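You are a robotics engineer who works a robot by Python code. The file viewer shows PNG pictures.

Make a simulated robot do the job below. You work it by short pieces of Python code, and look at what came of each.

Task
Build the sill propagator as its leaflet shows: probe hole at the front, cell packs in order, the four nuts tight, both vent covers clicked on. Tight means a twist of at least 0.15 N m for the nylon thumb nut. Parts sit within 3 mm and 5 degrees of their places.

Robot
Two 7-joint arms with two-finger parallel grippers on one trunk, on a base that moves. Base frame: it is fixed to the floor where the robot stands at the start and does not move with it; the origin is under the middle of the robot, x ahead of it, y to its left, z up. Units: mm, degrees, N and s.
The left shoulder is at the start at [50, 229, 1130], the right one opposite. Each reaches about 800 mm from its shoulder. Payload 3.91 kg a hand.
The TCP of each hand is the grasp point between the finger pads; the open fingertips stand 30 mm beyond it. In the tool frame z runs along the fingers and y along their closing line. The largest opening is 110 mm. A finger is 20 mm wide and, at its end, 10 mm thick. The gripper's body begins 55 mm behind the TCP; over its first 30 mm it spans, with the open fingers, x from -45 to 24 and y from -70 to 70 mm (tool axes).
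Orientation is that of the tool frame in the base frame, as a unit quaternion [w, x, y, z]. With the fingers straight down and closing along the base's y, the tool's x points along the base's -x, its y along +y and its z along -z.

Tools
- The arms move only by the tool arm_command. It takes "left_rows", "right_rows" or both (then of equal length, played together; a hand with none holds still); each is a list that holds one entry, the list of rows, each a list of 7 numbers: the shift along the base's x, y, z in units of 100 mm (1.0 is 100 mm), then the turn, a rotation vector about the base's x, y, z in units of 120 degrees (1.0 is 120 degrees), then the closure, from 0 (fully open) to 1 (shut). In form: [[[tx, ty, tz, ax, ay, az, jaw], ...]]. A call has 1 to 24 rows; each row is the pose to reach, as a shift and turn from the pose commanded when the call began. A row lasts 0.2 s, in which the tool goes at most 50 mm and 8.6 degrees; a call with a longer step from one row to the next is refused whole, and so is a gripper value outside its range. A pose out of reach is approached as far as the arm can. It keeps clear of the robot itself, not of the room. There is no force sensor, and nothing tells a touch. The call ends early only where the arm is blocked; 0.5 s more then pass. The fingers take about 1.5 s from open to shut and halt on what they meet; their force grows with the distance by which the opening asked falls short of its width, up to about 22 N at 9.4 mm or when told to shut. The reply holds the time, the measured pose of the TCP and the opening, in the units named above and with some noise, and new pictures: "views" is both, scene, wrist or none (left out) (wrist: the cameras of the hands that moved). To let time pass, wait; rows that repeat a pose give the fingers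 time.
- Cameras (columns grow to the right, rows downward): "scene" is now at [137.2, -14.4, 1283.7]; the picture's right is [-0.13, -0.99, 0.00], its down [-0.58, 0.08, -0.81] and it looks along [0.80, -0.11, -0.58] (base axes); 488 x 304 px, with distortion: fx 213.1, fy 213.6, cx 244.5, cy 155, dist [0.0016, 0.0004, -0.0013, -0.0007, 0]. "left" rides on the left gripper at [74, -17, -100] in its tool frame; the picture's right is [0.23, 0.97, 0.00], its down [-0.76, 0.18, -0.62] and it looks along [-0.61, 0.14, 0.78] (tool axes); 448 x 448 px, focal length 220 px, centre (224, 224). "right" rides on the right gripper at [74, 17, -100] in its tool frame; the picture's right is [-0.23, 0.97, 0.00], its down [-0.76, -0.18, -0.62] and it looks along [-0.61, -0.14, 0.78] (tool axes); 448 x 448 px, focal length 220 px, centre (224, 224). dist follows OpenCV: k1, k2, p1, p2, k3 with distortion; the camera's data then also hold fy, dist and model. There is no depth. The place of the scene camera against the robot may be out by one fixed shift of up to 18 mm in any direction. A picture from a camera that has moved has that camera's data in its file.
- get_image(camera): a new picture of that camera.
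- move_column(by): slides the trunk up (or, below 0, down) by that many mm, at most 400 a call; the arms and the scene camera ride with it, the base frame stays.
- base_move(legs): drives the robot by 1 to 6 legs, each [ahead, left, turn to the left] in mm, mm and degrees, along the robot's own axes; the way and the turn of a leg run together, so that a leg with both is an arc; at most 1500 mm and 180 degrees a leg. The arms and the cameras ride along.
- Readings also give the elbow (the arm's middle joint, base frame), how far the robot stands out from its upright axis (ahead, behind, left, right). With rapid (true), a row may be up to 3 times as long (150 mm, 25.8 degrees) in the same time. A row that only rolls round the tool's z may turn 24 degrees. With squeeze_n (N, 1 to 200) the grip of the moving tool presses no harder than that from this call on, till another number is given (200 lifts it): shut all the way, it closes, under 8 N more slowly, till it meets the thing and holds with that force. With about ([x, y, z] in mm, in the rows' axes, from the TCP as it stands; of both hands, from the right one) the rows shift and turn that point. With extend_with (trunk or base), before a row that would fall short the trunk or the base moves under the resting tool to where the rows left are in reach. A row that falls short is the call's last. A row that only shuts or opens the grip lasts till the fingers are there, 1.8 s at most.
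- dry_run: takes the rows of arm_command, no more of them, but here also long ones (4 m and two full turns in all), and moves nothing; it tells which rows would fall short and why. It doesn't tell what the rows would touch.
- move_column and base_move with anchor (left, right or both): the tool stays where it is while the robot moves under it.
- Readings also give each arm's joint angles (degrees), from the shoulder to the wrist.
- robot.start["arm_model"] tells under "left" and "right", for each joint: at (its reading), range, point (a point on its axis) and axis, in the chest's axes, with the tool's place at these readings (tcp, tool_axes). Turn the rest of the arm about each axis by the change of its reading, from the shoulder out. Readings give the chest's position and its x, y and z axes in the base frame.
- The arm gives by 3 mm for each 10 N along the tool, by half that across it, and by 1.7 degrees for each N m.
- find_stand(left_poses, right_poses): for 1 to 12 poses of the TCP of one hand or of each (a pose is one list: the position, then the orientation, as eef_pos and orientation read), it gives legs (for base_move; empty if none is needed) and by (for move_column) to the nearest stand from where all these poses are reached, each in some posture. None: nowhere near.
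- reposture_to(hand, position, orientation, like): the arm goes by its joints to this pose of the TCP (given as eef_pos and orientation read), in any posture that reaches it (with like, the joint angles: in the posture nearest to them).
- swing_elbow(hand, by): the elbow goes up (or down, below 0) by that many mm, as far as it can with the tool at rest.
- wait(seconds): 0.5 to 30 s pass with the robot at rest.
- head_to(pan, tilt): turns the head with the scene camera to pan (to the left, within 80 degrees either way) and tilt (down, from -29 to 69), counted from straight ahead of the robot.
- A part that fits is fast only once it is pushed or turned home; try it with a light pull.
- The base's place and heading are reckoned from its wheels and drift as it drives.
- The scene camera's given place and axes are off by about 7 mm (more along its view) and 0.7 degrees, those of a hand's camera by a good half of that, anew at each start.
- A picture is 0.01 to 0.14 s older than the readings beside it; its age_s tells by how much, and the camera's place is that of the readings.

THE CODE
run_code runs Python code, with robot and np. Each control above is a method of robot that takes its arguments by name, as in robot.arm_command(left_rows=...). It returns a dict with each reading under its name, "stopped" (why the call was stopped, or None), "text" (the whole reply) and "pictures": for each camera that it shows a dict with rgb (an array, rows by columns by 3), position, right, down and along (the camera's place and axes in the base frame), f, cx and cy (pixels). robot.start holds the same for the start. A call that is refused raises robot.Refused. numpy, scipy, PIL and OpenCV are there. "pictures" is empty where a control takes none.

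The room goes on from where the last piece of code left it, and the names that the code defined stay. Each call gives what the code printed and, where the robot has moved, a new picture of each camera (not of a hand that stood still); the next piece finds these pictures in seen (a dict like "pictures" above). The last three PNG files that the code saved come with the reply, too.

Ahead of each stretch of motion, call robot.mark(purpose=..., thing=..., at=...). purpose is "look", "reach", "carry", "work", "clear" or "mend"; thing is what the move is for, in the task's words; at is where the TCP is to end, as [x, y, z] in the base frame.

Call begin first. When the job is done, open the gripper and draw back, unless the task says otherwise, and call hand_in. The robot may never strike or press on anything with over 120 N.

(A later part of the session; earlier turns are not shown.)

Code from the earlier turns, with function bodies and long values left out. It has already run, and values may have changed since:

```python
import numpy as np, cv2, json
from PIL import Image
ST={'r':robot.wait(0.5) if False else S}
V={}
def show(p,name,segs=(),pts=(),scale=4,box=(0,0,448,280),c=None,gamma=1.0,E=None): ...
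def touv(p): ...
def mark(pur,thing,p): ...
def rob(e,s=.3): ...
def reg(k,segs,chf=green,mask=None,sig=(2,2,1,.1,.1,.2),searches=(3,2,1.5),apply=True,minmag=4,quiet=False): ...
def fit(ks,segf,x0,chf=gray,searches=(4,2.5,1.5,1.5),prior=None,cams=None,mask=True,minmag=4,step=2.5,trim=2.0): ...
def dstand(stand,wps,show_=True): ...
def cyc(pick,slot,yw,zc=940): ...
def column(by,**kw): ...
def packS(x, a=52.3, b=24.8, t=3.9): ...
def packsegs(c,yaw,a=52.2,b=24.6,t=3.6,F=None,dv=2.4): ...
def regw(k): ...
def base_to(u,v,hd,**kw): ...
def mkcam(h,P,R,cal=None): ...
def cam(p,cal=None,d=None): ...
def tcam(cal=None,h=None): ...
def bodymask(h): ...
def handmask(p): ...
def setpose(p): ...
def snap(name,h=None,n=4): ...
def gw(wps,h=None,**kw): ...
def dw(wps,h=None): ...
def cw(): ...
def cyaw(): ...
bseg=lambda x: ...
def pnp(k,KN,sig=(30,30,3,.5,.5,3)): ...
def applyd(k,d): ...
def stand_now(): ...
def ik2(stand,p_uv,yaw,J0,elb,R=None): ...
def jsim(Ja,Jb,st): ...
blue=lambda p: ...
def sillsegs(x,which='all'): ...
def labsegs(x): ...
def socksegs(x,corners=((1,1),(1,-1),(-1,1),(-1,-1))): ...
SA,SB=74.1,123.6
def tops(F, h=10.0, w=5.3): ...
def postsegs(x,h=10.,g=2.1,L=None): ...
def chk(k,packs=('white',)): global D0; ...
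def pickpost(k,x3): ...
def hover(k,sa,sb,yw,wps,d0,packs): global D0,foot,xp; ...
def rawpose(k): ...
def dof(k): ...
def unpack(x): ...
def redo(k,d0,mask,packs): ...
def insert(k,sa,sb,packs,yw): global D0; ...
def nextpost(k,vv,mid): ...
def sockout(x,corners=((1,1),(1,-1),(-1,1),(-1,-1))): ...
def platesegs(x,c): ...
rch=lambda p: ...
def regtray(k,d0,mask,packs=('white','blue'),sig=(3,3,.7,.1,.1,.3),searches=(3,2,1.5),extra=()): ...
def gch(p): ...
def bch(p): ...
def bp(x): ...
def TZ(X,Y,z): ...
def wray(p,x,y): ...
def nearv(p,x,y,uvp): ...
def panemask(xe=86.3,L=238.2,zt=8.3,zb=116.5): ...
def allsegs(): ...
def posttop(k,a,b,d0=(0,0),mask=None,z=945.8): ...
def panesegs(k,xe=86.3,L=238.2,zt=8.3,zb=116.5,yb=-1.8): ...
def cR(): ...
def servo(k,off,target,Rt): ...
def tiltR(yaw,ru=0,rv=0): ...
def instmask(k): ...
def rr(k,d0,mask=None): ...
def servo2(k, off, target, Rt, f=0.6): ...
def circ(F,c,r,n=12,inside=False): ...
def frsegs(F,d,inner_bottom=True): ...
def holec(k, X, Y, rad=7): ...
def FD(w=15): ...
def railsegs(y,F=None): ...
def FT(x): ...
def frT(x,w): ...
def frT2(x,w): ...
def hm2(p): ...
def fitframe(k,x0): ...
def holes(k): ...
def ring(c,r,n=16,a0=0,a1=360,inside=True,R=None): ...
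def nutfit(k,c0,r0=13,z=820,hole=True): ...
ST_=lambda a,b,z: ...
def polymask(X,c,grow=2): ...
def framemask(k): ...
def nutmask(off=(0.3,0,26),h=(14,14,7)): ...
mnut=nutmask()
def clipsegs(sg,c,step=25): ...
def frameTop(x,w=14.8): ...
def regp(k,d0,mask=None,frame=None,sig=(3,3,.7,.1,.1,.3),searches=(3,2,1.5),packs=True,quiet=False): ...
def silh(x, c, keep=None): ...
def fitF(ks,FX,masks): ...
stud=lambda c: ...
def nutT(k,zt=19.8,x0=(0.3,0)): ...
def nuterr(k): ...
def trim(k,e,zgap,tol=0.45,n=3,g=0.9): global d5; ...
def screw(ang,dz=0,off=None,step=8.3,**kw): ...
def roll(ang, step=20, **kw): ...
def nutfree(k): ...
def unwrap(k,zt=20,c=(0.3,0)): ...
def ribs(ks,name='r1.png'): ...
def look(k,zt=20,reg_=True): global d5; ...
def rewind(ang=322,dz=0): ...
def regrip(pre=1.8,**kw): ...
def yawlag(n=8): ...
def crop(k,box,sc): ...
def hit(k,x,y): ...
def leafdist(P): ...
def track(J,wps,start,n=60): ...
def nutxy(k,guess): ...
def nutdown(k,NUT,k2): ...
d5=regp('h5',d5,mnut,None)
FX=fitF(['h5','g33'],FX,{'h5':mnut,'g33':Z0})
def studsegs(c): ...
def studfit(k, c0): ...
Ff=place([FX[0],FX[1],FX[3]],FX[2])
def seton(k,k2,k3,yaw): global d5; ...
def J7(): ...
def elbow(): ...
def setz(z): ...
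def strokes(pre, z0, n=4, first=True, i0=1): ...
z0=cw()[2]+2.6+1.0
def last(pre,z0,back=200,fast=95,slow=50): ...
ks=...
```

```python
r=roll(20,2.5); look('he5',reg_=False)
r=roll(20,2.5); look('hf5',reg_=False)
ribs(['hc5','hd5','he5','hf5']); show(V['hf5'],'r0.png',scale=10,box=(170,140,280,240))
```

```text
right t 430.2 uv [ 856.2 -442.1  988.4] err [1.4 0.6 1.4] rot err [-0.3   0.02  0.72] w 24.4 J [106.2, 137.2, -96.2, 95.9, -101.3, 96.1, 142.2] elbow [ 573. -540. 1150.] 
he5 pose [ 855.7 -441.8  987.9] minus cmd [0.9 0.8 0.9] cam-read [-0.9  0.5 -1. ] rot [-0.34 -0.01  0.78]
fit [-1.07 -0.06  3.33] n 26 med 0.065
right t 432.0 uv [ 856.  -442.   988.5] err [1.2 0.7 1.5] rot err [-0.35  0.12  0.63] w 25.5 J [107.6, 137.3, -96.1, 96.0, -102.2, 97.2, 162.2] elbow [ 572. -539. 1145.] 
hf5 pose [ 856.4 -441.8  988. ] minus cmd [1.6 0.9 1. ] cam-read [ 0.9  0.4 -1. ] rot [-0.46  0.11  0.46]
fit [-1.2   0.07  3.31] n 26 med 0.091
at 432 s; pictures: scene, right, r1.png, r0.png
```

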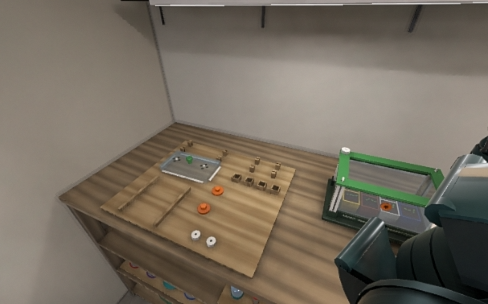

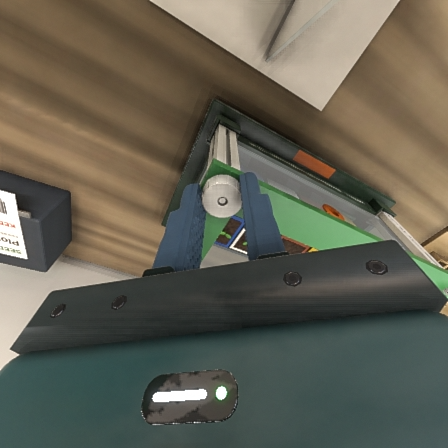

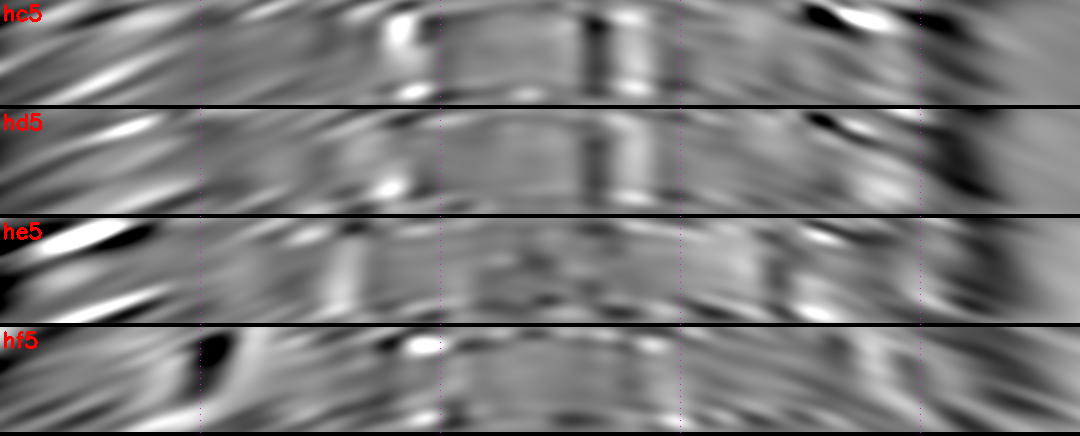

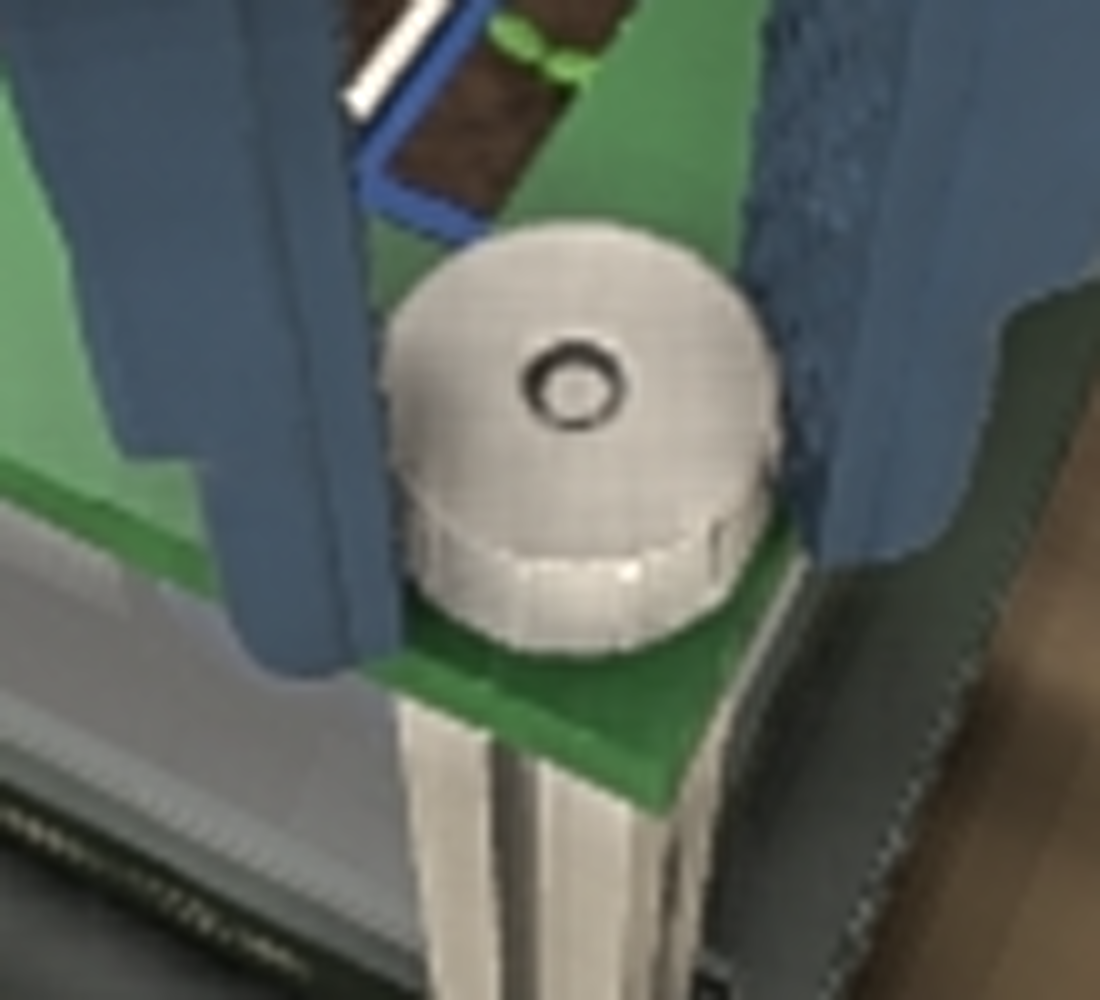

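```python
mark('clear','nut',cw()+[0,0,55])
r=gw([(cw()+[0,0,1.5],cR(),0.6)],ease=False,hold=1)
yw=cyaw(); print(yw)
r=gw([(cw()+[0,0,25],cR()),(cw()+[8,10,62],yw+20)],mm=25)
p=snap('h8'); d5=regp('h8',d5,None,None,searches=(5,3,2,1.5)); show(p,'r0.png',frameTop(FX))
N3=np.array([610.,106,820]); yw=cyaw()-360 if cyaw()>0 else cyaw(); print(yw)
wps=[((855,-290,1055),yw+55),((790,-120,1030),yw+110),((670,50,960),yw+165),((N3[0],N3[1],900),yw+200)]
o=track(p['J'],wps,(cw(),cyaw()))
for a in o[::5]+[o[-1]]: print(*a)
```

```text
right t 432.7 uv [ 856.2 -442.6  988.9] err [1.4 0.1 0.4] rot err [-0.35  0.13 -0.09] w 44.6 J [107.6, 137.3, -96.0, 95.9, -102.2, 97.2, 162.7] elbow [ 572. -539. 1145.] 
39.80790033029124
right t 434.2 uv [ 864.6 -431.9 1050.2] err [ 1.8  0.7 -0.3] rot err [ 0.   -0.   -0.04] w 44.6 J [94.6, 133.6, -85.2, 95.2, -92.5, 98.4, 145.5] elbow [ 586. -541. 1200.] 
h8 pose [ 864.9 -432.1 1049.8] minus cmd [ 2.1  0.6 -0.7] cam-read [ 0.6 -0.3 -0.8] rot [-0.13 -0.02 -0.12]
regp [-1.53  0.29 -0.24  0.07  0.04 -0.17] [18, 78, 95, 36] med 0.16 pose [ 863.3 -431.8 1049.6] minus cmd [ 0.5  0.9 -0.9] tilt [-0.01 -0.05]
-300.19209966970874
[ 862. -422. 1051.] [ 589. -540. 1196.] 221 [ 95. 133. -85.  97. -92.  99. 143.]
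[ 859. -370. 1052.] [ 609. -530. 1197.] 206 [ 95. 129. -85. 102. -91.  99. 132.]
[ 857. -319. 1054.] [ 633. -515. 1199.] 189 [ 95. 124. -85. 105. -90.  99. 121.]
[ 844. -262. 1051.] [ 659. -496. 1201.] 173 [ 95. 118. -87. 109. -90.  98. 112.]
[ 821. -200. 1042.] [ 688. -469. 1203.] 159 [ 94. 111. -89. 114. -89.  95. 104.]
[ 797. -139. 1033.] [ 719. -429. 1207.] 150 [ 94. 101. -91. 116. -89.  93.  95.]
[ 759.  -77. 1012.] [ 747. -377. 1209.] 148 [ 92.  90. -93. 118. -91.  89.  88.]
[716. -15. 987.] [ 766. -310. 1207.] 152 [ 89.  77. -95. 117. -93.  84.  80.]
[672.  47. 961.] [ 770. -234. 1198.] 180 [ 87.  63. -97. 112. -95.  81.  69.]
[637.  80. 927.] [ 761. -185. 1184.] 202 [ 83.  54. -99. 108. -98.  78.  55.]
[610. 106. 900.] [ 749. -148. 1171.] 223 [  81.   46. -100.  103. -100.   75.   43.]
at 434 s; pictures: scene, right, r0.png
```

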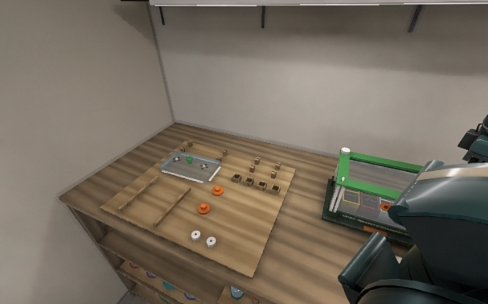

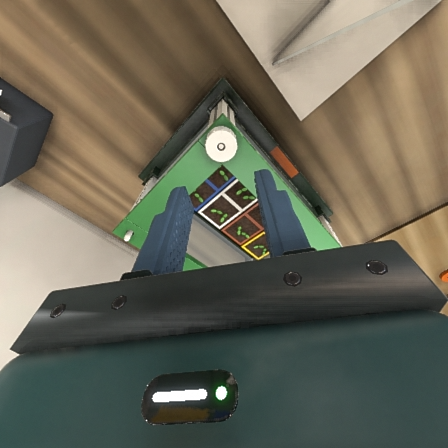

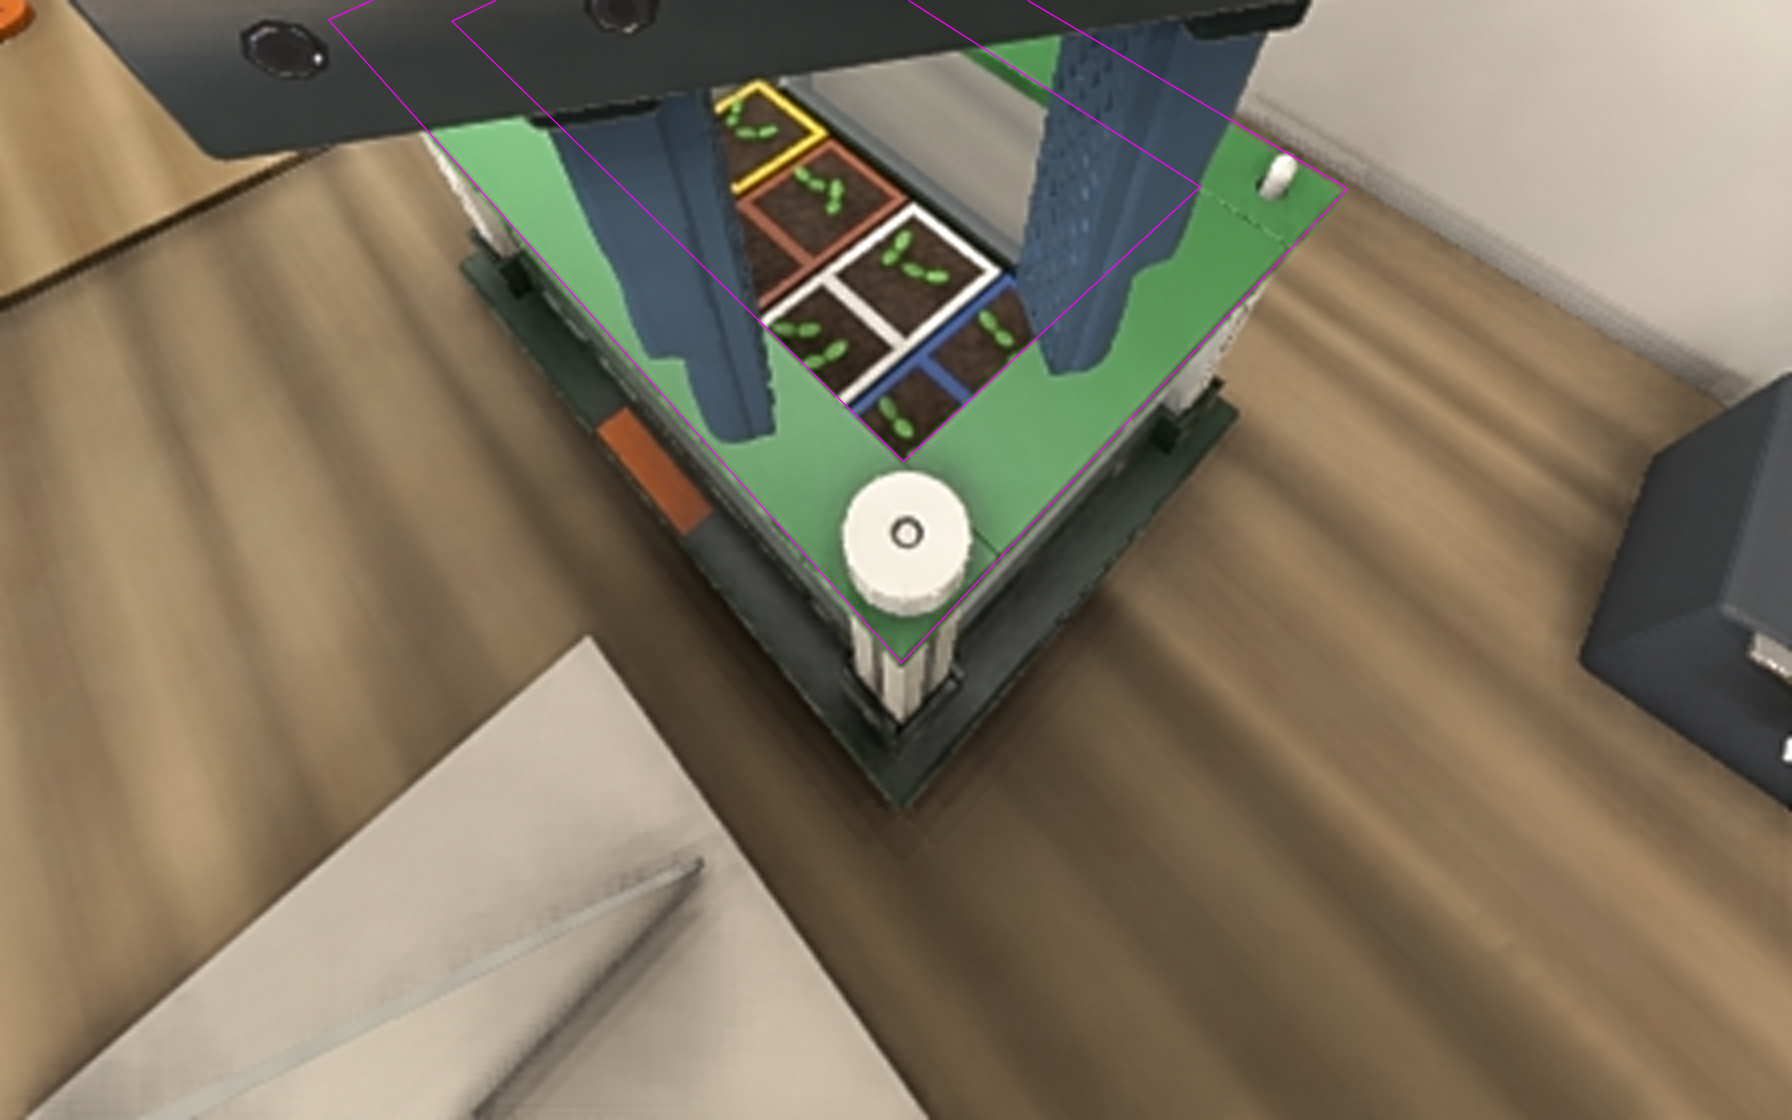

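```python
mark('reach','nut',(*N3[:2],840))
if dw(wps):
    r=gw(wps,deg=8)
    p=snap('i1'); NUT=nutxy('i1',N3); print(NUT)
    if np.linalg.norm(NUT-N3)<8:
        t=nutdown('i1',NUT,'i2'); show(V['i2'],'r0.png',scale=10,box=(170,140,280,240))
```

```text
right hand would fall short: row 9 (row 9: joint 6, 7 at its end (1 is at the shoulder); short by 42.0 mm and 229.0 degrees; another posture of the arm reaches the last pose; with extend_with the robot looks for a place from which the rows are in reach)
at 434 s; pictures: scene
```

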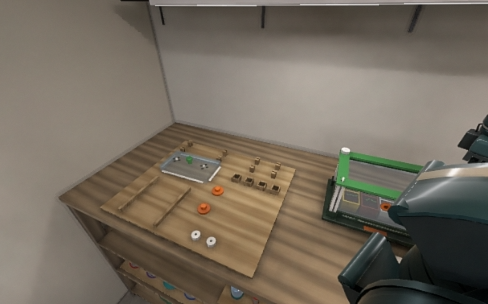

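```python
if dw(wps[:3]+[((N3[0],N3[1],900),yw+175),((N3[0],N3[1],840),yw+176)]):
    r=gw(wps,deg=8)
    p=snap('i1'); NUT=nutxy('i1',N3); print(NUT)
    if np.linalg.norm(NUT-N3)<8:
        t=nutdown('i1',NUT,'i2'); show(V['i2'],'r0.png',scale=10,box=(170,140,280,240))
```

```text
every row is in reach
right t 440.5 uv [611.6 107.5 901.2] err [1.6 1.5 1.2] rot err [ 0.16 -0.02  0.14] w 44.6 J [82.3, 46.5, -101.7, 102.9, -99.3, 74.3, 42.3] elbow [ 749. -147. 1176.] 
i1 pose [611.4 106.9 901.2] minus cmd [1.4 0.9 1.2] cam-read [-0.4 -1.2  0.1] rot [0.11 0.16 0.09]
fit [609.45 106.63  13.08] n 52 med 0.121
fit [609.45 106.51   3.18] n 22 med 0.099
[609.44875086 106.56923116 820.        ]
right t 441.8 uv [609.9 106.6 839.3] err [ 1.5  0.8 -1.2] rot err [ 0.18  0.14 -0.02] w 44.6 J [75.7, 43.6, -103.7, 97.7, -104.3, 68.2, 42.2] elbow [ 739. -141. 1149.] 
i2 pose [609.5 106.6 839.8] minus cmd [ 1.1  0.7 -0.7] cam-read [-0.8 -0.1  1. ] rot [ 0.16  0.29 -0.03]
fit [610.43 107.21  12.84] n 71 med 0.134
fit [610.45 107.14   3.17] n 28 med 0.145
in tool [ 0.7   0.96 19.77] rim r 12.84
at 442 s; pictures: scene, right, r0.png
```

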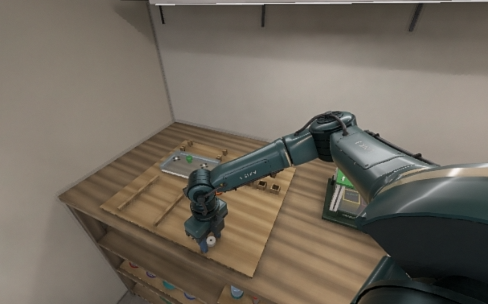

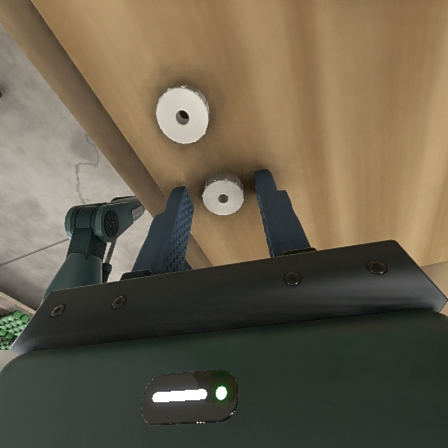

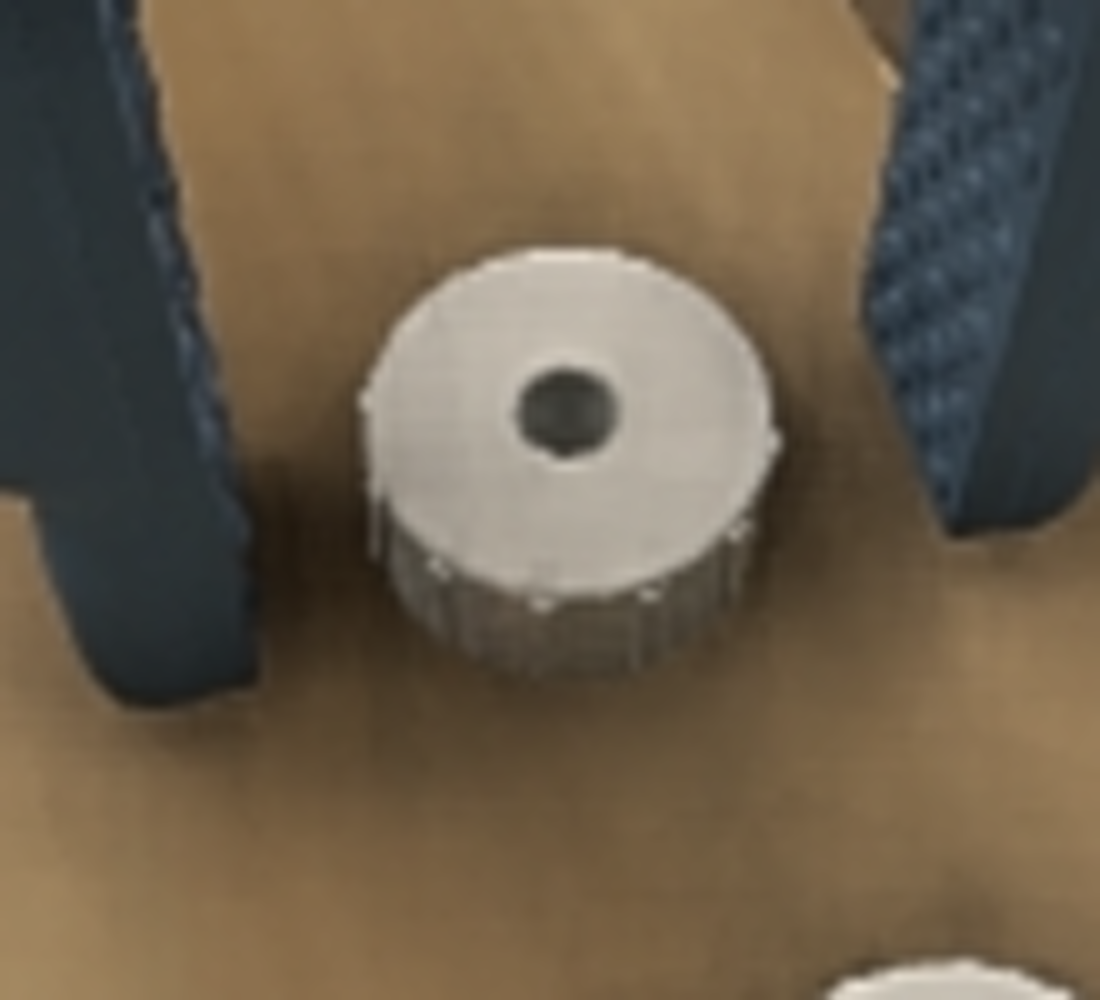

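```python
r=gw([(cw()+cR().apply([t[0]*.7,t[1]*.7,0]),cR(),1.0)],ease=False,hold=4)
p=snap('i3'); ZT=p['P'][2]-820; x=nutT('i3',ZT); print(ZT)
tg=ST_(1,-1,1036)+[-0.5,0,0]
wps=[((630,90,900),-95),((790,-100,1025),-65),((920,-300,1045),-40),(tg,-22)]
o=track(p['J'],wps,(cw(),cyaw()))
print(min(a[2] for a in o),o[-1])
mark('carry','nut',ST_(1,-1,990))
if min(a[2] for a in o)>105 and abs(o[-1][3][6])<168 and dw(wps+[(ST_(1,-1,986),-22)]):
    r=gw(wps,mm=35,deg=8)
    p=snap('i4'); d5=regp('i4',[-0.5,0,0.5],mnut,None,searches=(5,3,2,1.5)); d5=regp('i4',d5,mnut,None); show(p,'r0.png',frameTop(FX))
    x=nutT('i4',ZT); ON=np.array([x[0],x[1],ZT+12])
    STUD=studfit('i4',ST_(1,-1,0)); e=nuterr('i4')
    show(V['i4'],'r1.png',frameTop(FX)+studsegs(STUD)+ring(Ff(SA,-SB,0),4.5),scale=24,box=(200,142,245,187))
```

```text
right t 443.8 uv [610.2 106.7 840.4] err [ 1.1  0.5 -0.1] rot err [ 0.34  0.11 -0.02] w 24.9 J [75.7, 43.8, -103.7, 97.7, -104.3, 68.1, 42.0] elbow [ 740. -140. 1143.] 
i3 pose [610.7 106.7 840.1] minus cmd [ 1.6  0.5 -0.4] cam-read [ 1.1 -0.  -0.6] rot [ 0.23  0.13 -0.05]
fit [0.7  0.05 3.24] n 26 med 0.148
20.097160904087445
146 (array([1003., -439., 1036.]), array([ 704., -450., 1203.]), 152, array([  96.,  106.,  -88.,   48.,  -97.,   95., -152.]))
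every row is in reach
right t 448.9 uv [1003.4 -440.4 1038.3] err [-0.  -1.2  2.3] rot err [-0.05  0.25  0.24] w 24.9 J [94.7, 105.7, -87.4, 47.3, -95.7, 94.5, -152.8] elbow [ 706. -450. 1208.] 
i4 pose [1004.4 -440.1 1038. ] minus cmd [ 1.  -0.9  2. ] cam-read [ 2.   0.5 -0.7] rot [0.07 0.18 0.16]
regp [-2.46  0.01 -0.54  0.04 -0.01 -0.23] [0, 39, 115, 208] med 0.09 pose [1002.  -440.1 1037.4] minus cmd [-1.5 -0.9  1.4] tilt [-0.17  0.12]
regp [-2.48  0.01 -0.53  0.04 -0.02 -0.23] [0, 39, 115, 208] med 0.09 pose [1001.9 -440.1 1037.4] minus cmd [-1.5 -0.9  1.4] tilt [-0.16  0.12]
fit [0.79 0.02 3.14] n 25 med 0.075
fit [1003.41 -439.15] n 20 med 0.089
stud [  73.6 -123.5    0. ]
nut bottom - stud tip [-2.29 -0.59 37.35]
at 449 s; pictures: scene, right, r0.png, r1.png
```

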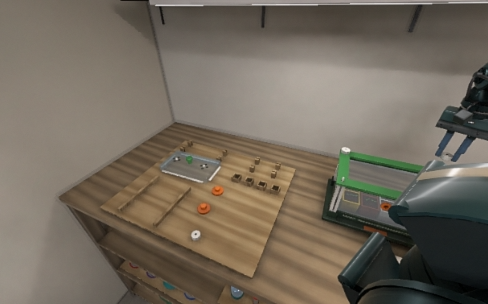

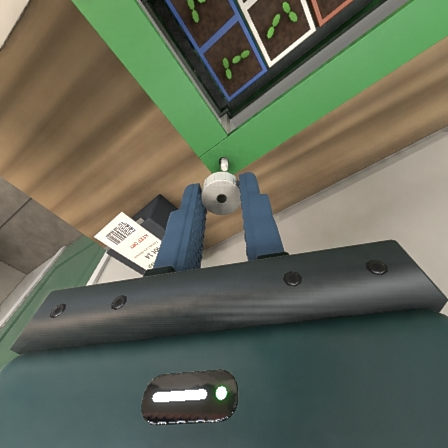

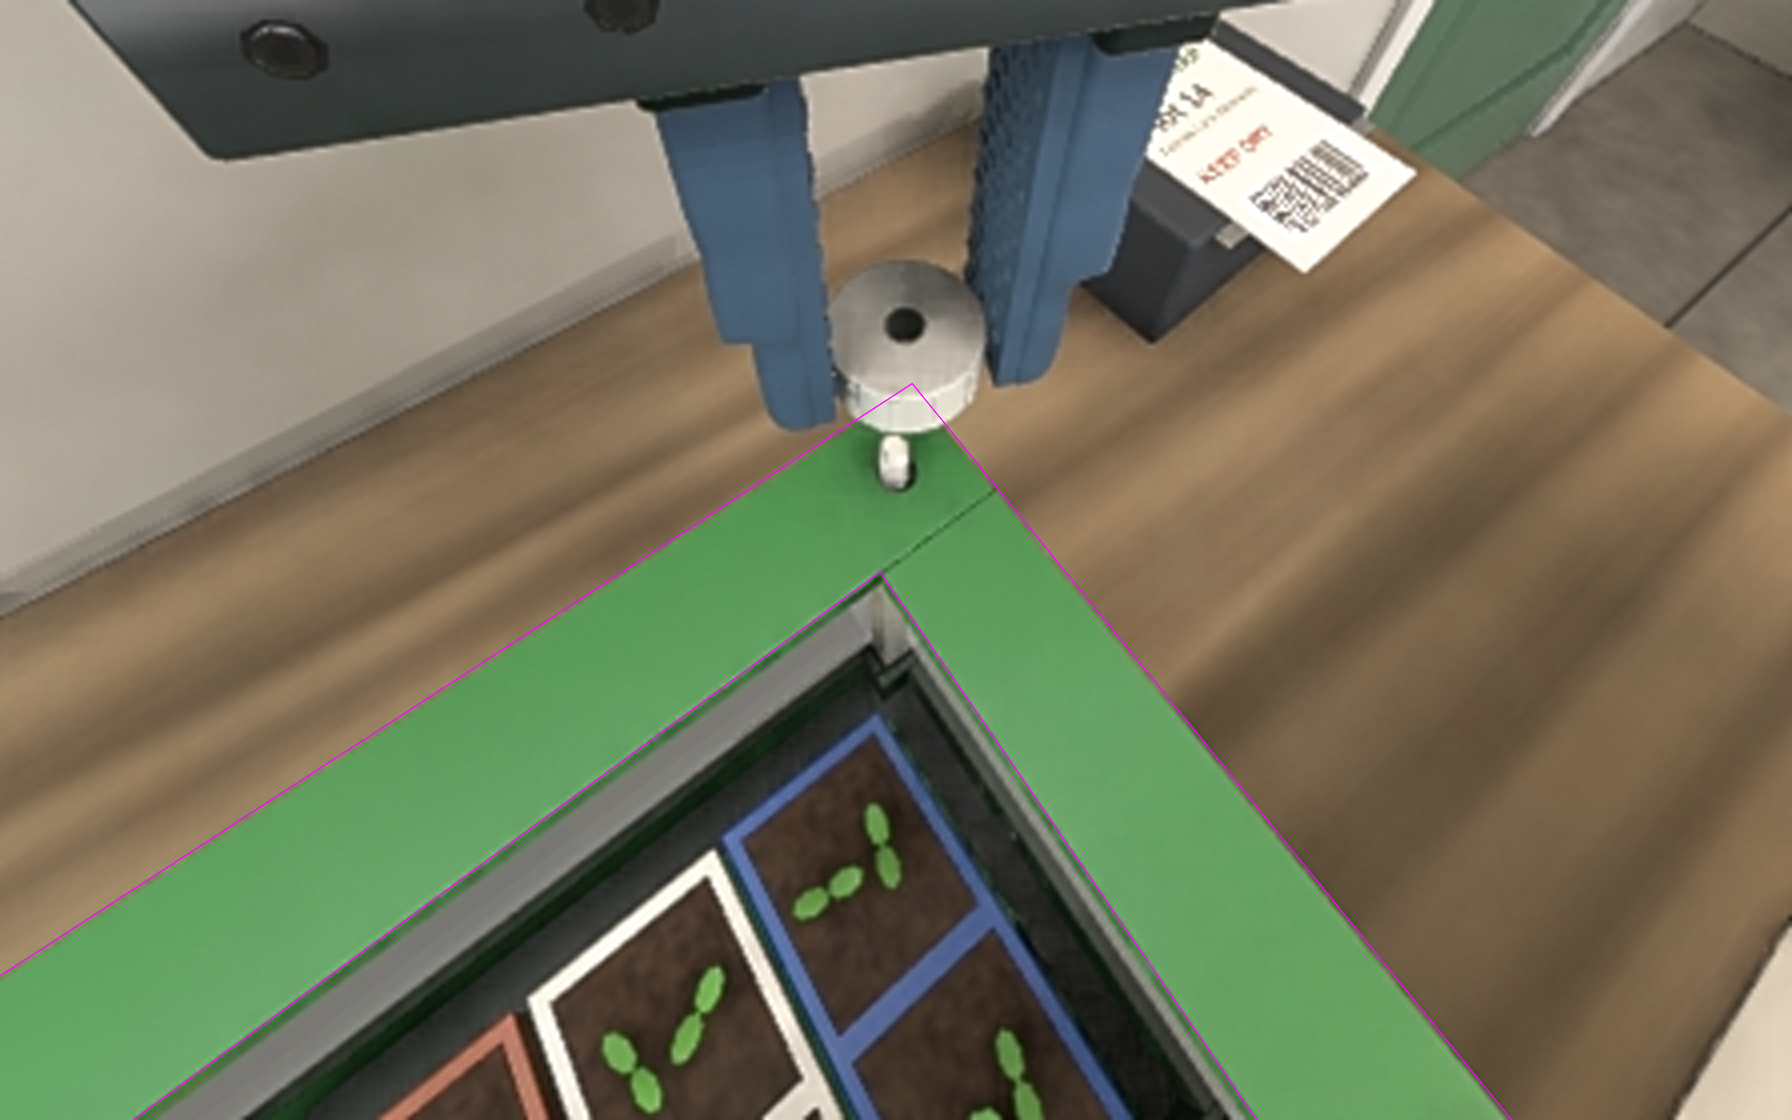

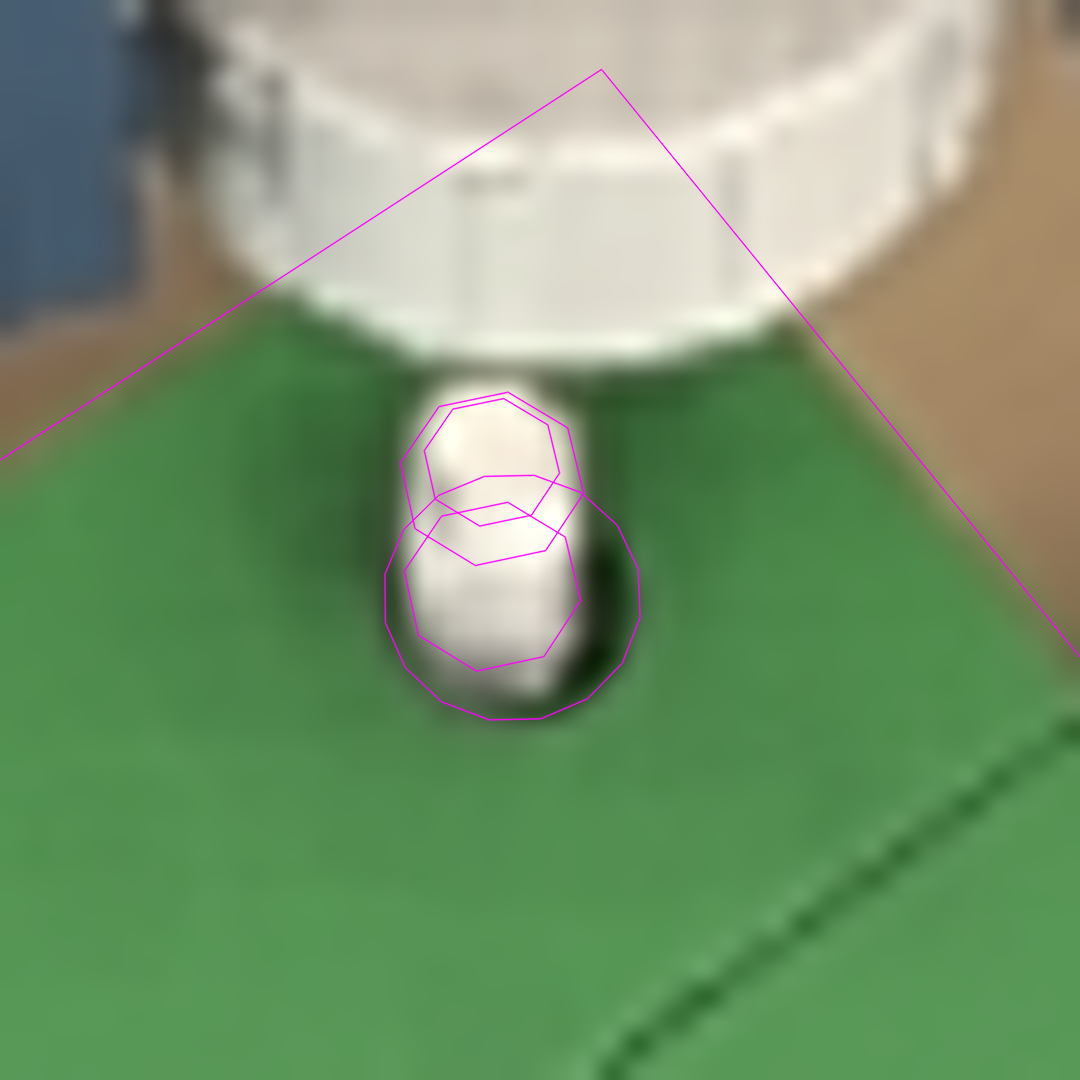

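```python
import inspect
print(cw(),cyaw(),J7(),ON,STUD,d5)
```

```text
[1003.45379022 -439.24291522 1036.        ] -21.999999999999982 -152.8 [ 0.78621239  0.0175098  32.0971609 ] [1003.4135793  -439.14680065  968.        ] [-2.48352245  0.01154043 -0.53122901]
at 449 s; pictures: none, as the robot has not moved
```

```python
STUD=STUD+np.array([0.25,-0.1,0])
mark('carry','nut',STUD+[0,0,26])
e=seton('i4','i5','i6',-12)
print(e, cw(), V['i6']['P'] if e is not False else None, J7())
```

```text
[  2.97639586   0.24787345 -33.84529687]
right t 450.6 uv [1008.3 -438.8 1002.3] err [1.8 0.2 0.1] rot err [0.04 0.42 0.02] w 24.9 J [95.1, 104.8, -96.6, 45.7, -89.8, 88.1, -163.2] elbow [ 709. -445. 1206.] 
i5 pose [1008.4 -439.1 1002.4] minus cmd [ 1.9 -0.1  0.2] cam-read [ 0.2 -0.6  0.2] rot [-0.08  0.34 -0.02]
regp [-2.92 -0.89  0.84  0.18  0.21 -0.24] [7, 87, 136, 218, 146] med 0.09 pose [1005.4 -440.  1003.2] minus cmd [-1.  -1.   1.1] tilt [-0.37  0.01]
nut bottom - stud tip [ 0.79 -0.52  3.15]
i5 pose [1007.4 -438.7 1000.7] minus cmd [ 1.7 -0.2 -0.3] cam-read [ 1.7 -1.2 -0.8] rot [-0.07  0.47 -0.08]
nut bottom - stud tip [0.57 0.53 1.75]
i5 pose [1006.8 -439.1 1001.2] minus cmd [ 1.5 -0.1 -0.1] cam-read [ 1.7  0.1 -1.2] rot [-0.11  0.37 -0.06]
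nut bottom - stud tip [-0.45  0.06  1.87]
right t 453.1 uv [1006.5 -438.4  994.1] err [1.  0.6 3.9] rot err [-0.12  0.21  0.13] w 24.9 J [95.1, 105.0, -99.2, 46.2, -88.2, 86.1, -162.8] elbow [ 708. -447. 1204.] 
i6 pose [1006.9 -438.6  993.2] minus cmd [1.4 0.5 3.1] cam-read [ 0.8 -0.3 -1.7] rot [-0.21  0.33 -0.11]
regp [-2.65 -0.45  0.4   0.19  0.17 -0.18] [7, 91, 141, 224, 147] med 0.08 pose [1004.2 -439.   993.6] minus cmd [-1.2  0.   3.5] tilt [-0.31 -0.11]
nut bottom - stud tip [-0.36  0.35 -6.44]
fit [0.84 0.05 3.19] n 26 med 0.096
[-0.36414773  0.35317897 -6.44496208] [1005.48005613 -439.04072762  990.18996138] [1004.23985057 -439.01324628  993.6478327 ] -162.8
at 453 s; pictures: scene, right, r0.png
```

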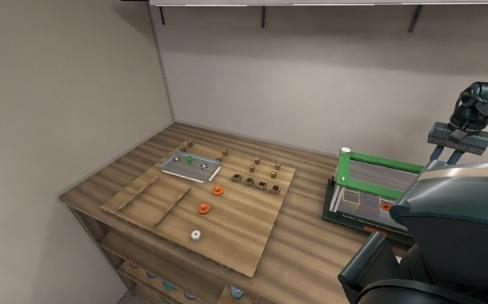

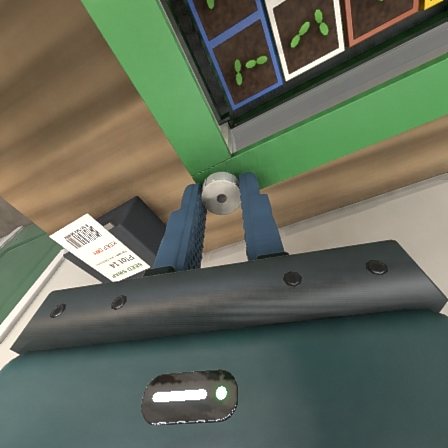

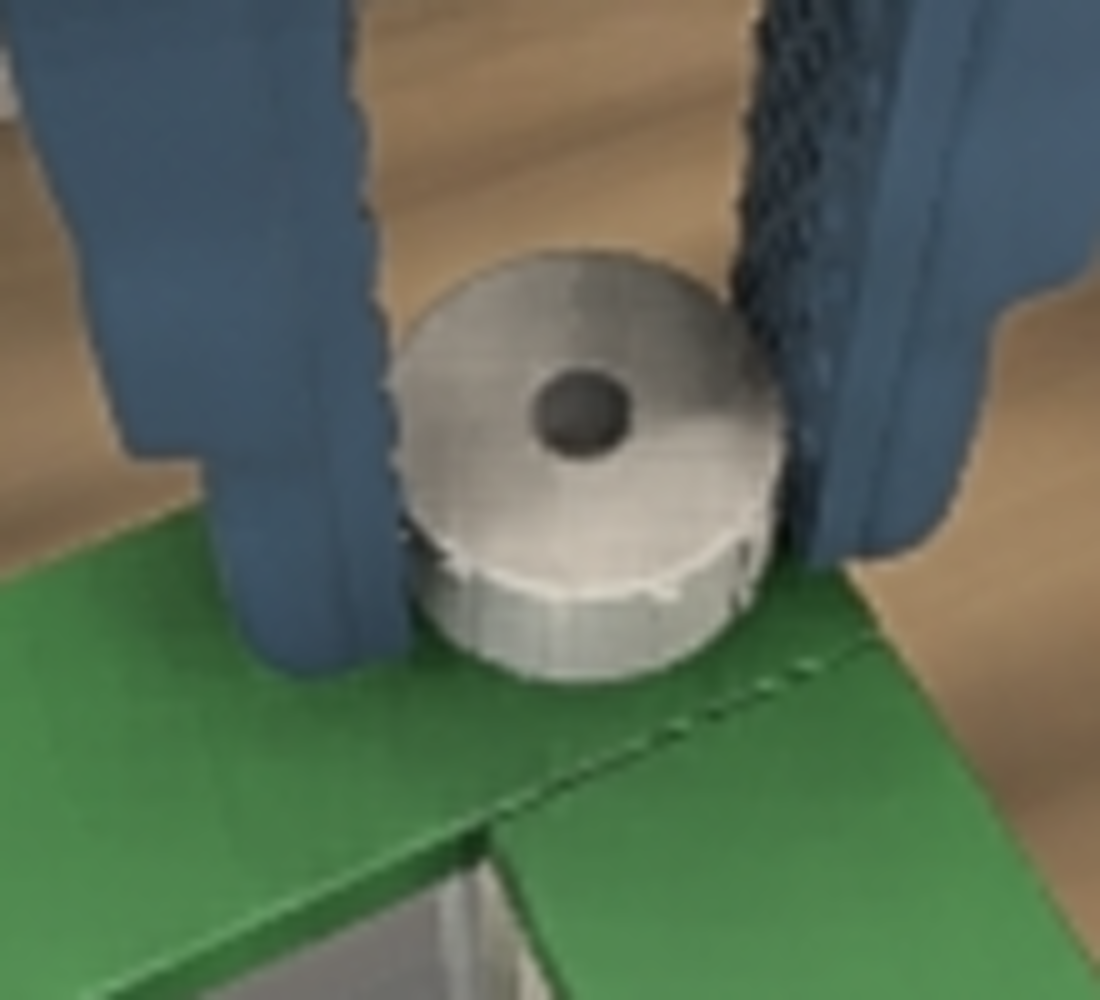

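```python
mark('work','nut',cw())
z0=cw()[2]+2.6+1.0
ks=strokes('i',z0,4)
ribs(['i6']+ks)
print(ks, J7(), ST['r'].get('right_elbow') if isinstance(ST['r'],dict) else None)
```

```text
right t 457.7 uv [1005.1 -438.   992.7] err [-0.4  1.1  2.5] rot err [-0.34  0.11 -0.18] w 24.9 J [95.6, 105.2, -99.2, 46.8, -88.9, 86.2, 164.6] elbow [ 707. -445. 1202.] 
ib1 pose [1006.4 -438.5  992. ] minus cmd [0.9 0.5 1.8] cam-read [ 2.5 -1.1 -1.5] rot [-0.33  0.02 -0.34]
fit [0.85 0.18 3.25] n 26 med 0.094
io2 pose [1006.8 -439.2  992.9] minus cmd [ 1.3 -0.2  0.2] cam-read [-0.2 -1.3 -1.8] rot [-0.12 -0.04  0.07]
fit [1.61 1.03 3.16] n 24 med 0.094
ia2 pose [1005.3 -437.7  992.7] minus cmd [0.9 0.3 1.8] cam-read [-1.5 -0.7  0.5] rot [-0.26 -0.35  0.12]
fit [1.17 0.28 3.2 ] n 26 med 0.08
right t 468.5 uv [1006.  -436.1  992.4] err [1.6 1.8 1.6] rot err [-0.33 -0.   -0.07] w 25.2 J [93.2, 105.5, -98.3, 47.5, -87.6, 85.4, 163.9] elbow [ 705. -447. 1202.] 
ib2 pose [1006.1 -437.   992.4] minus cmd [1.7 1.  1.6] cam-read [ 0.1 -1.7  0.1] rot [-0.43 -0.12 -0.02]
fit [1.06 0.3  3.22] n 26 med 0.111
io3 pose [1005.7 -438.5  991.4] minus cmd [ 1.3 -0.5 -0.1] cam-read [ 0.9  0.9 -0.2] rot [ 0.02 -0.05  0.12]
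fit [ 0.58 -0.41  3.16] n 25 med 0.078
ia3 pose [1005.5 -438.3  990.5] minus cmd [ 1.6 -0.   0.8] cam-read [-0.8  0.   0.2] rot [-0.05 -0.04  0.27]
fit [-0.57  0.11  3.24] n 26 med 0.108
right t 480.2 uv [1004.9 -437.9  990.7] err [1.1 0.3 1. ] rot err [-0.2  -0.1  -0.22] w 24.4 J [92.3, 105.7, -98.0, 47.7, -87.0, 85.2, 164.6] elbow [ 702. -450. 1203.] 
ib3 pose [1005.6 -438.   990.2] minus cmd [1.7 0.2 0.5] cam-read [ 1.4 -0.2 -1. ] rot [-0.21 -0.04 -0.33]
fit [-0.5   0.18  3.37] n 28 med 0.111
io4 pose [1005.5 -438.5  990.6] minus cmd [ 1.7 -0.3  0.2] cam-read [-0.3 -0.4  0.1] rot [0.03 0.1  0.1 ]
fit [-0.18  0.13  3.23] n 26 med 0.08
ia4 pose [1005.4 -438.7  990.5] minus cmd [ 1.5 -0.5  2. ] cam-read [-0.3 -0.4  0.1] rot [0.03 0.08 0.13]
fit [-0.32  0.08  3.24] n 26 med 0.133
right t 490.8 uv [1004.2 -438.6  989.4] err [ 0.3 -0.4  0.8] rot err [-0.32 -0.11  0.01] w 24.3 J [95.4, 105.8, -100.1, 47.7, -88.0, 85.1, 164.3] elbow [ 706. -451. 1205.] 
ib4 pose [1004.7 -438.   989.2] minus cmd [0.8 0.2 0.6] cam-read [ 0.9  1.2 -0.5] rot [-0.32 -0.13 -0.08]
fit [-0.4   0.17  3.33] n 27 med 0.096
['ib1', 'ia2', 'ib2', 'ia3', 'ib3', 'ia4', 'ib4'] 164.3 [644.7, -539.6, 1204.5]
at 491 s; pictures: scene, right, r1.png
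```

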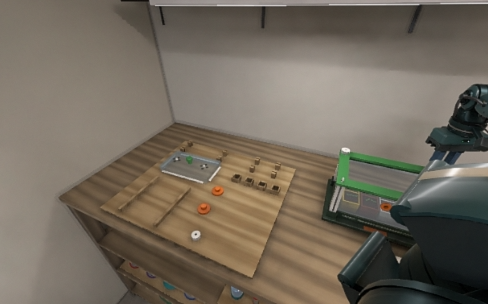

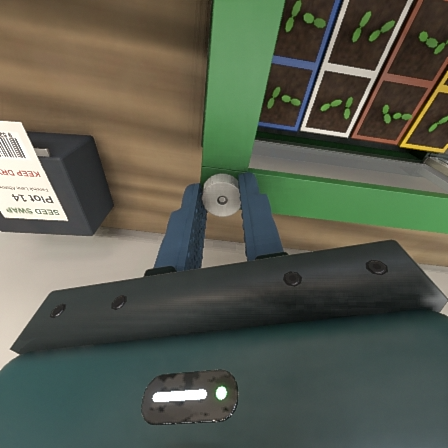

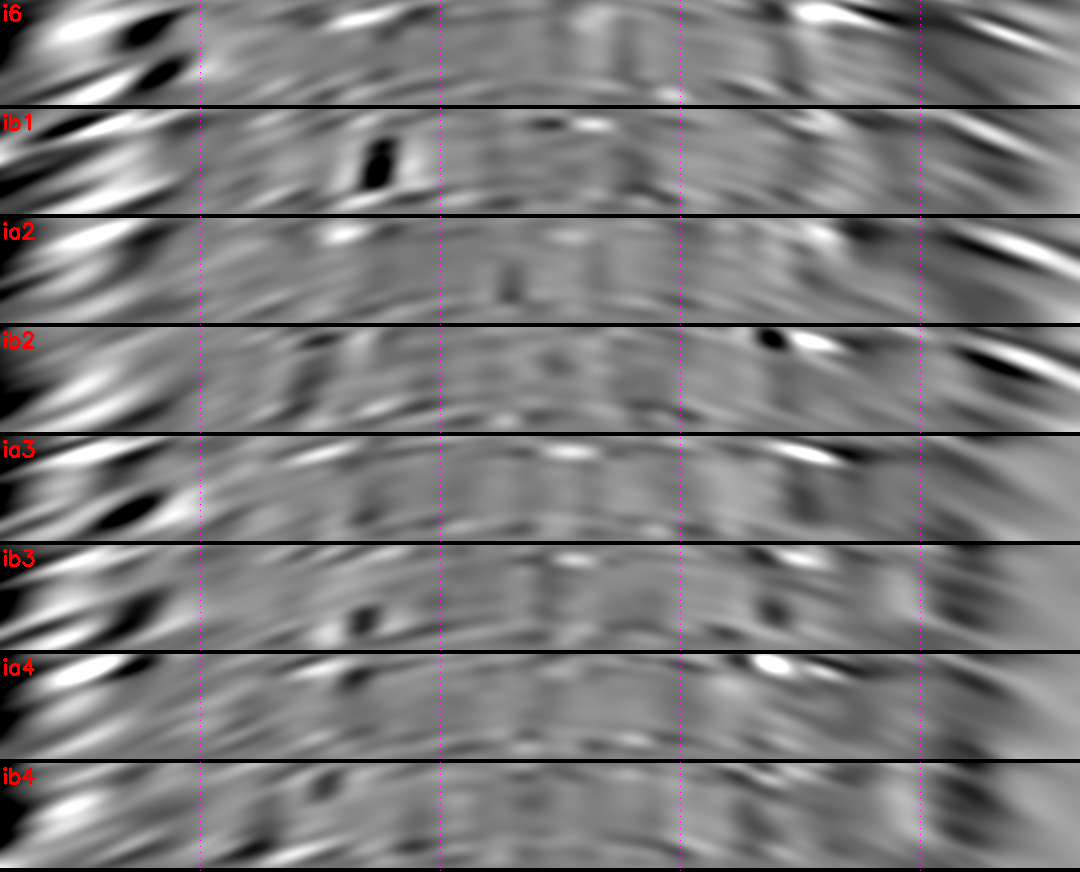

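```python
ks=last('i',z0,back=235,fast=120,slow=55)
r=roll(20,2.5); look('id5',reg_=False); ks.append('id5')
ribs(ks); print(J7())
```

```text
io5 pose [1005.6 -438.6  989.9] minus cmd [ 1.7 -0.3  0.6] cam-read [ 1.2 -0.6 -0.2] rot [0.4  0.06 0.01]
fit [0.33 0.05 3.29] n 27 med 0.098
ia5 pose [1005.9 -438.7  990.2] minus cmd [ 2.1 -0.5  2.4] cam-read [ 0.7 -0.3 -1. ] rot [0.41 0.03 0.05]
fit [ 0.12 -0.    3.33] n 28 med 0.126
right t 497.8 uv [1005.1 -437.9  988.7] err [1.3 0.4 0.9] rot err [-0.18 -0.45  0.12] w 23.8 J [92.7, 106.0, -98.5, 48.2, -86.8, 84.5, 49.4] elbow [ 705. -450. 1206.] 
ib5 pose [1005.5 -438.7  988.8] minus cmd [ 1.7 -0.4  0.9] cam-read [ 0.8 -1.6  0.1] rot [-0.06 -0.51  0.06]
fit [0.46 0.08 3.33] n 28 med 0.11
right t 501.0 uv [1006.3 -436.8  988.8] err [2.4 1.4 1. ] rot err [-0.19 -0.2   0.09] w 25.5 J [98.1, 105.7, -101.7, 47.6, -89.2, 85.3, 104.2] elbow [ 706. -447. 1200.] 
ic5 pose [1006.4 -436.7  988.8] minus cmd [2.6 1.5 1. ] cam-read [0.2 0.2 0.1] rot [-0.18 -0.21  0.13]
fit [1.24 0.03 3.34] n 28 med 0.07
right t 503.0 uv [1006.6 -438.9  988.9] err [ 2.7 -0.7  1.1] rot err [-0.3  -0.04  0.55] w 23.5 J [96.3, 105.6, -101.2, 47.4, -88.2, 84.8, 123.8] elbow [ 706. -448. 1203.] 
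id5 pose [1006.2 -438.5  988.6] minus cmd [ 2.3 -0.3  0.7] cam-read [-0.7  0.7 -0.7] rot [-0.33 -0.11  0.34]
fit [-0.44  0.02  3.29] n 27 med 0.076
123.8
at 503 s; pictures: scene, right, r1.png
```

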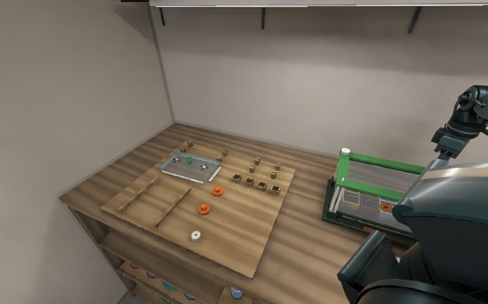

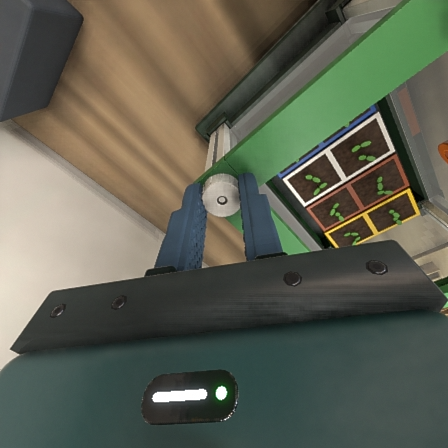

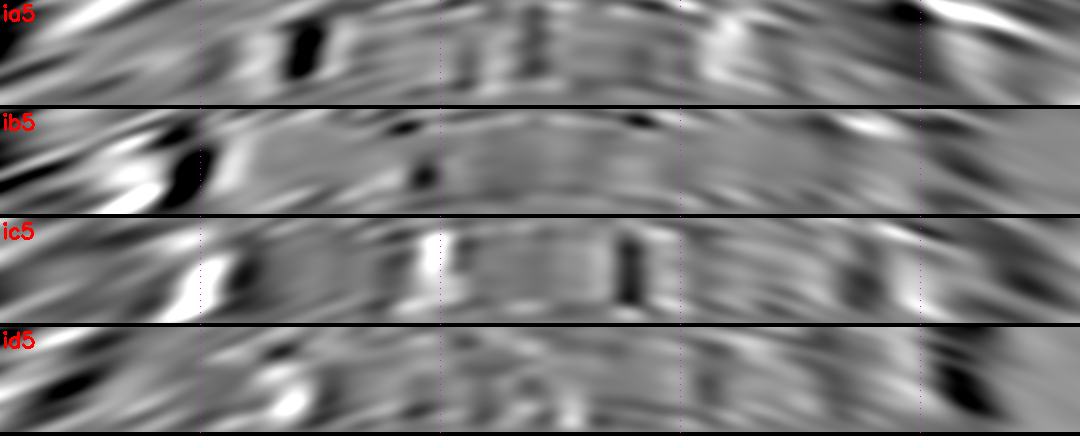

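```python
r=roll(14,2); look('ie5',reg_=False); ks.append('ie5')
ribs(ks); print(J7())
for k in ['ic5','id5','ie5']:
    show(V[k],'r0.png',scale=8,box=(190,160,255,230)); 
ims=[]
for k in ['ib5','ic5','id5','ie5']:
    im=V[k]['rgb'][160:230,190:255][::-1,::-1]; ims.append(cv2.resize(im,None,fx=5,fy=5,interpolation=cv2.INTER_CUBIC))
Image.fromarray(np.hstack(ims)).save('r0.png')
```

```text
right t 504.9 uv [1006.6 -438.9  988.9] err [ 2.7 -0.7  1.1] rot err [-0.13 -0.16  0.28] w 25.0 J [95.1, 105.8, -100.7, 47.6, -87.3, 84.4, 137.8] elbow [ 703. -448. 1206.] 
ie5 pose [1006.7 -437.8  988.3] minus cmd [2.8 0.4 0.4] cam-read [ 0.3  2.2 -1.3] rot [-0.02 -0.17  0.24]
fit [-0.36  0.02  3.32] n 27 med 0.075
137.8
at 505 s; pictures: scene, right, r1.png, r0.png
```

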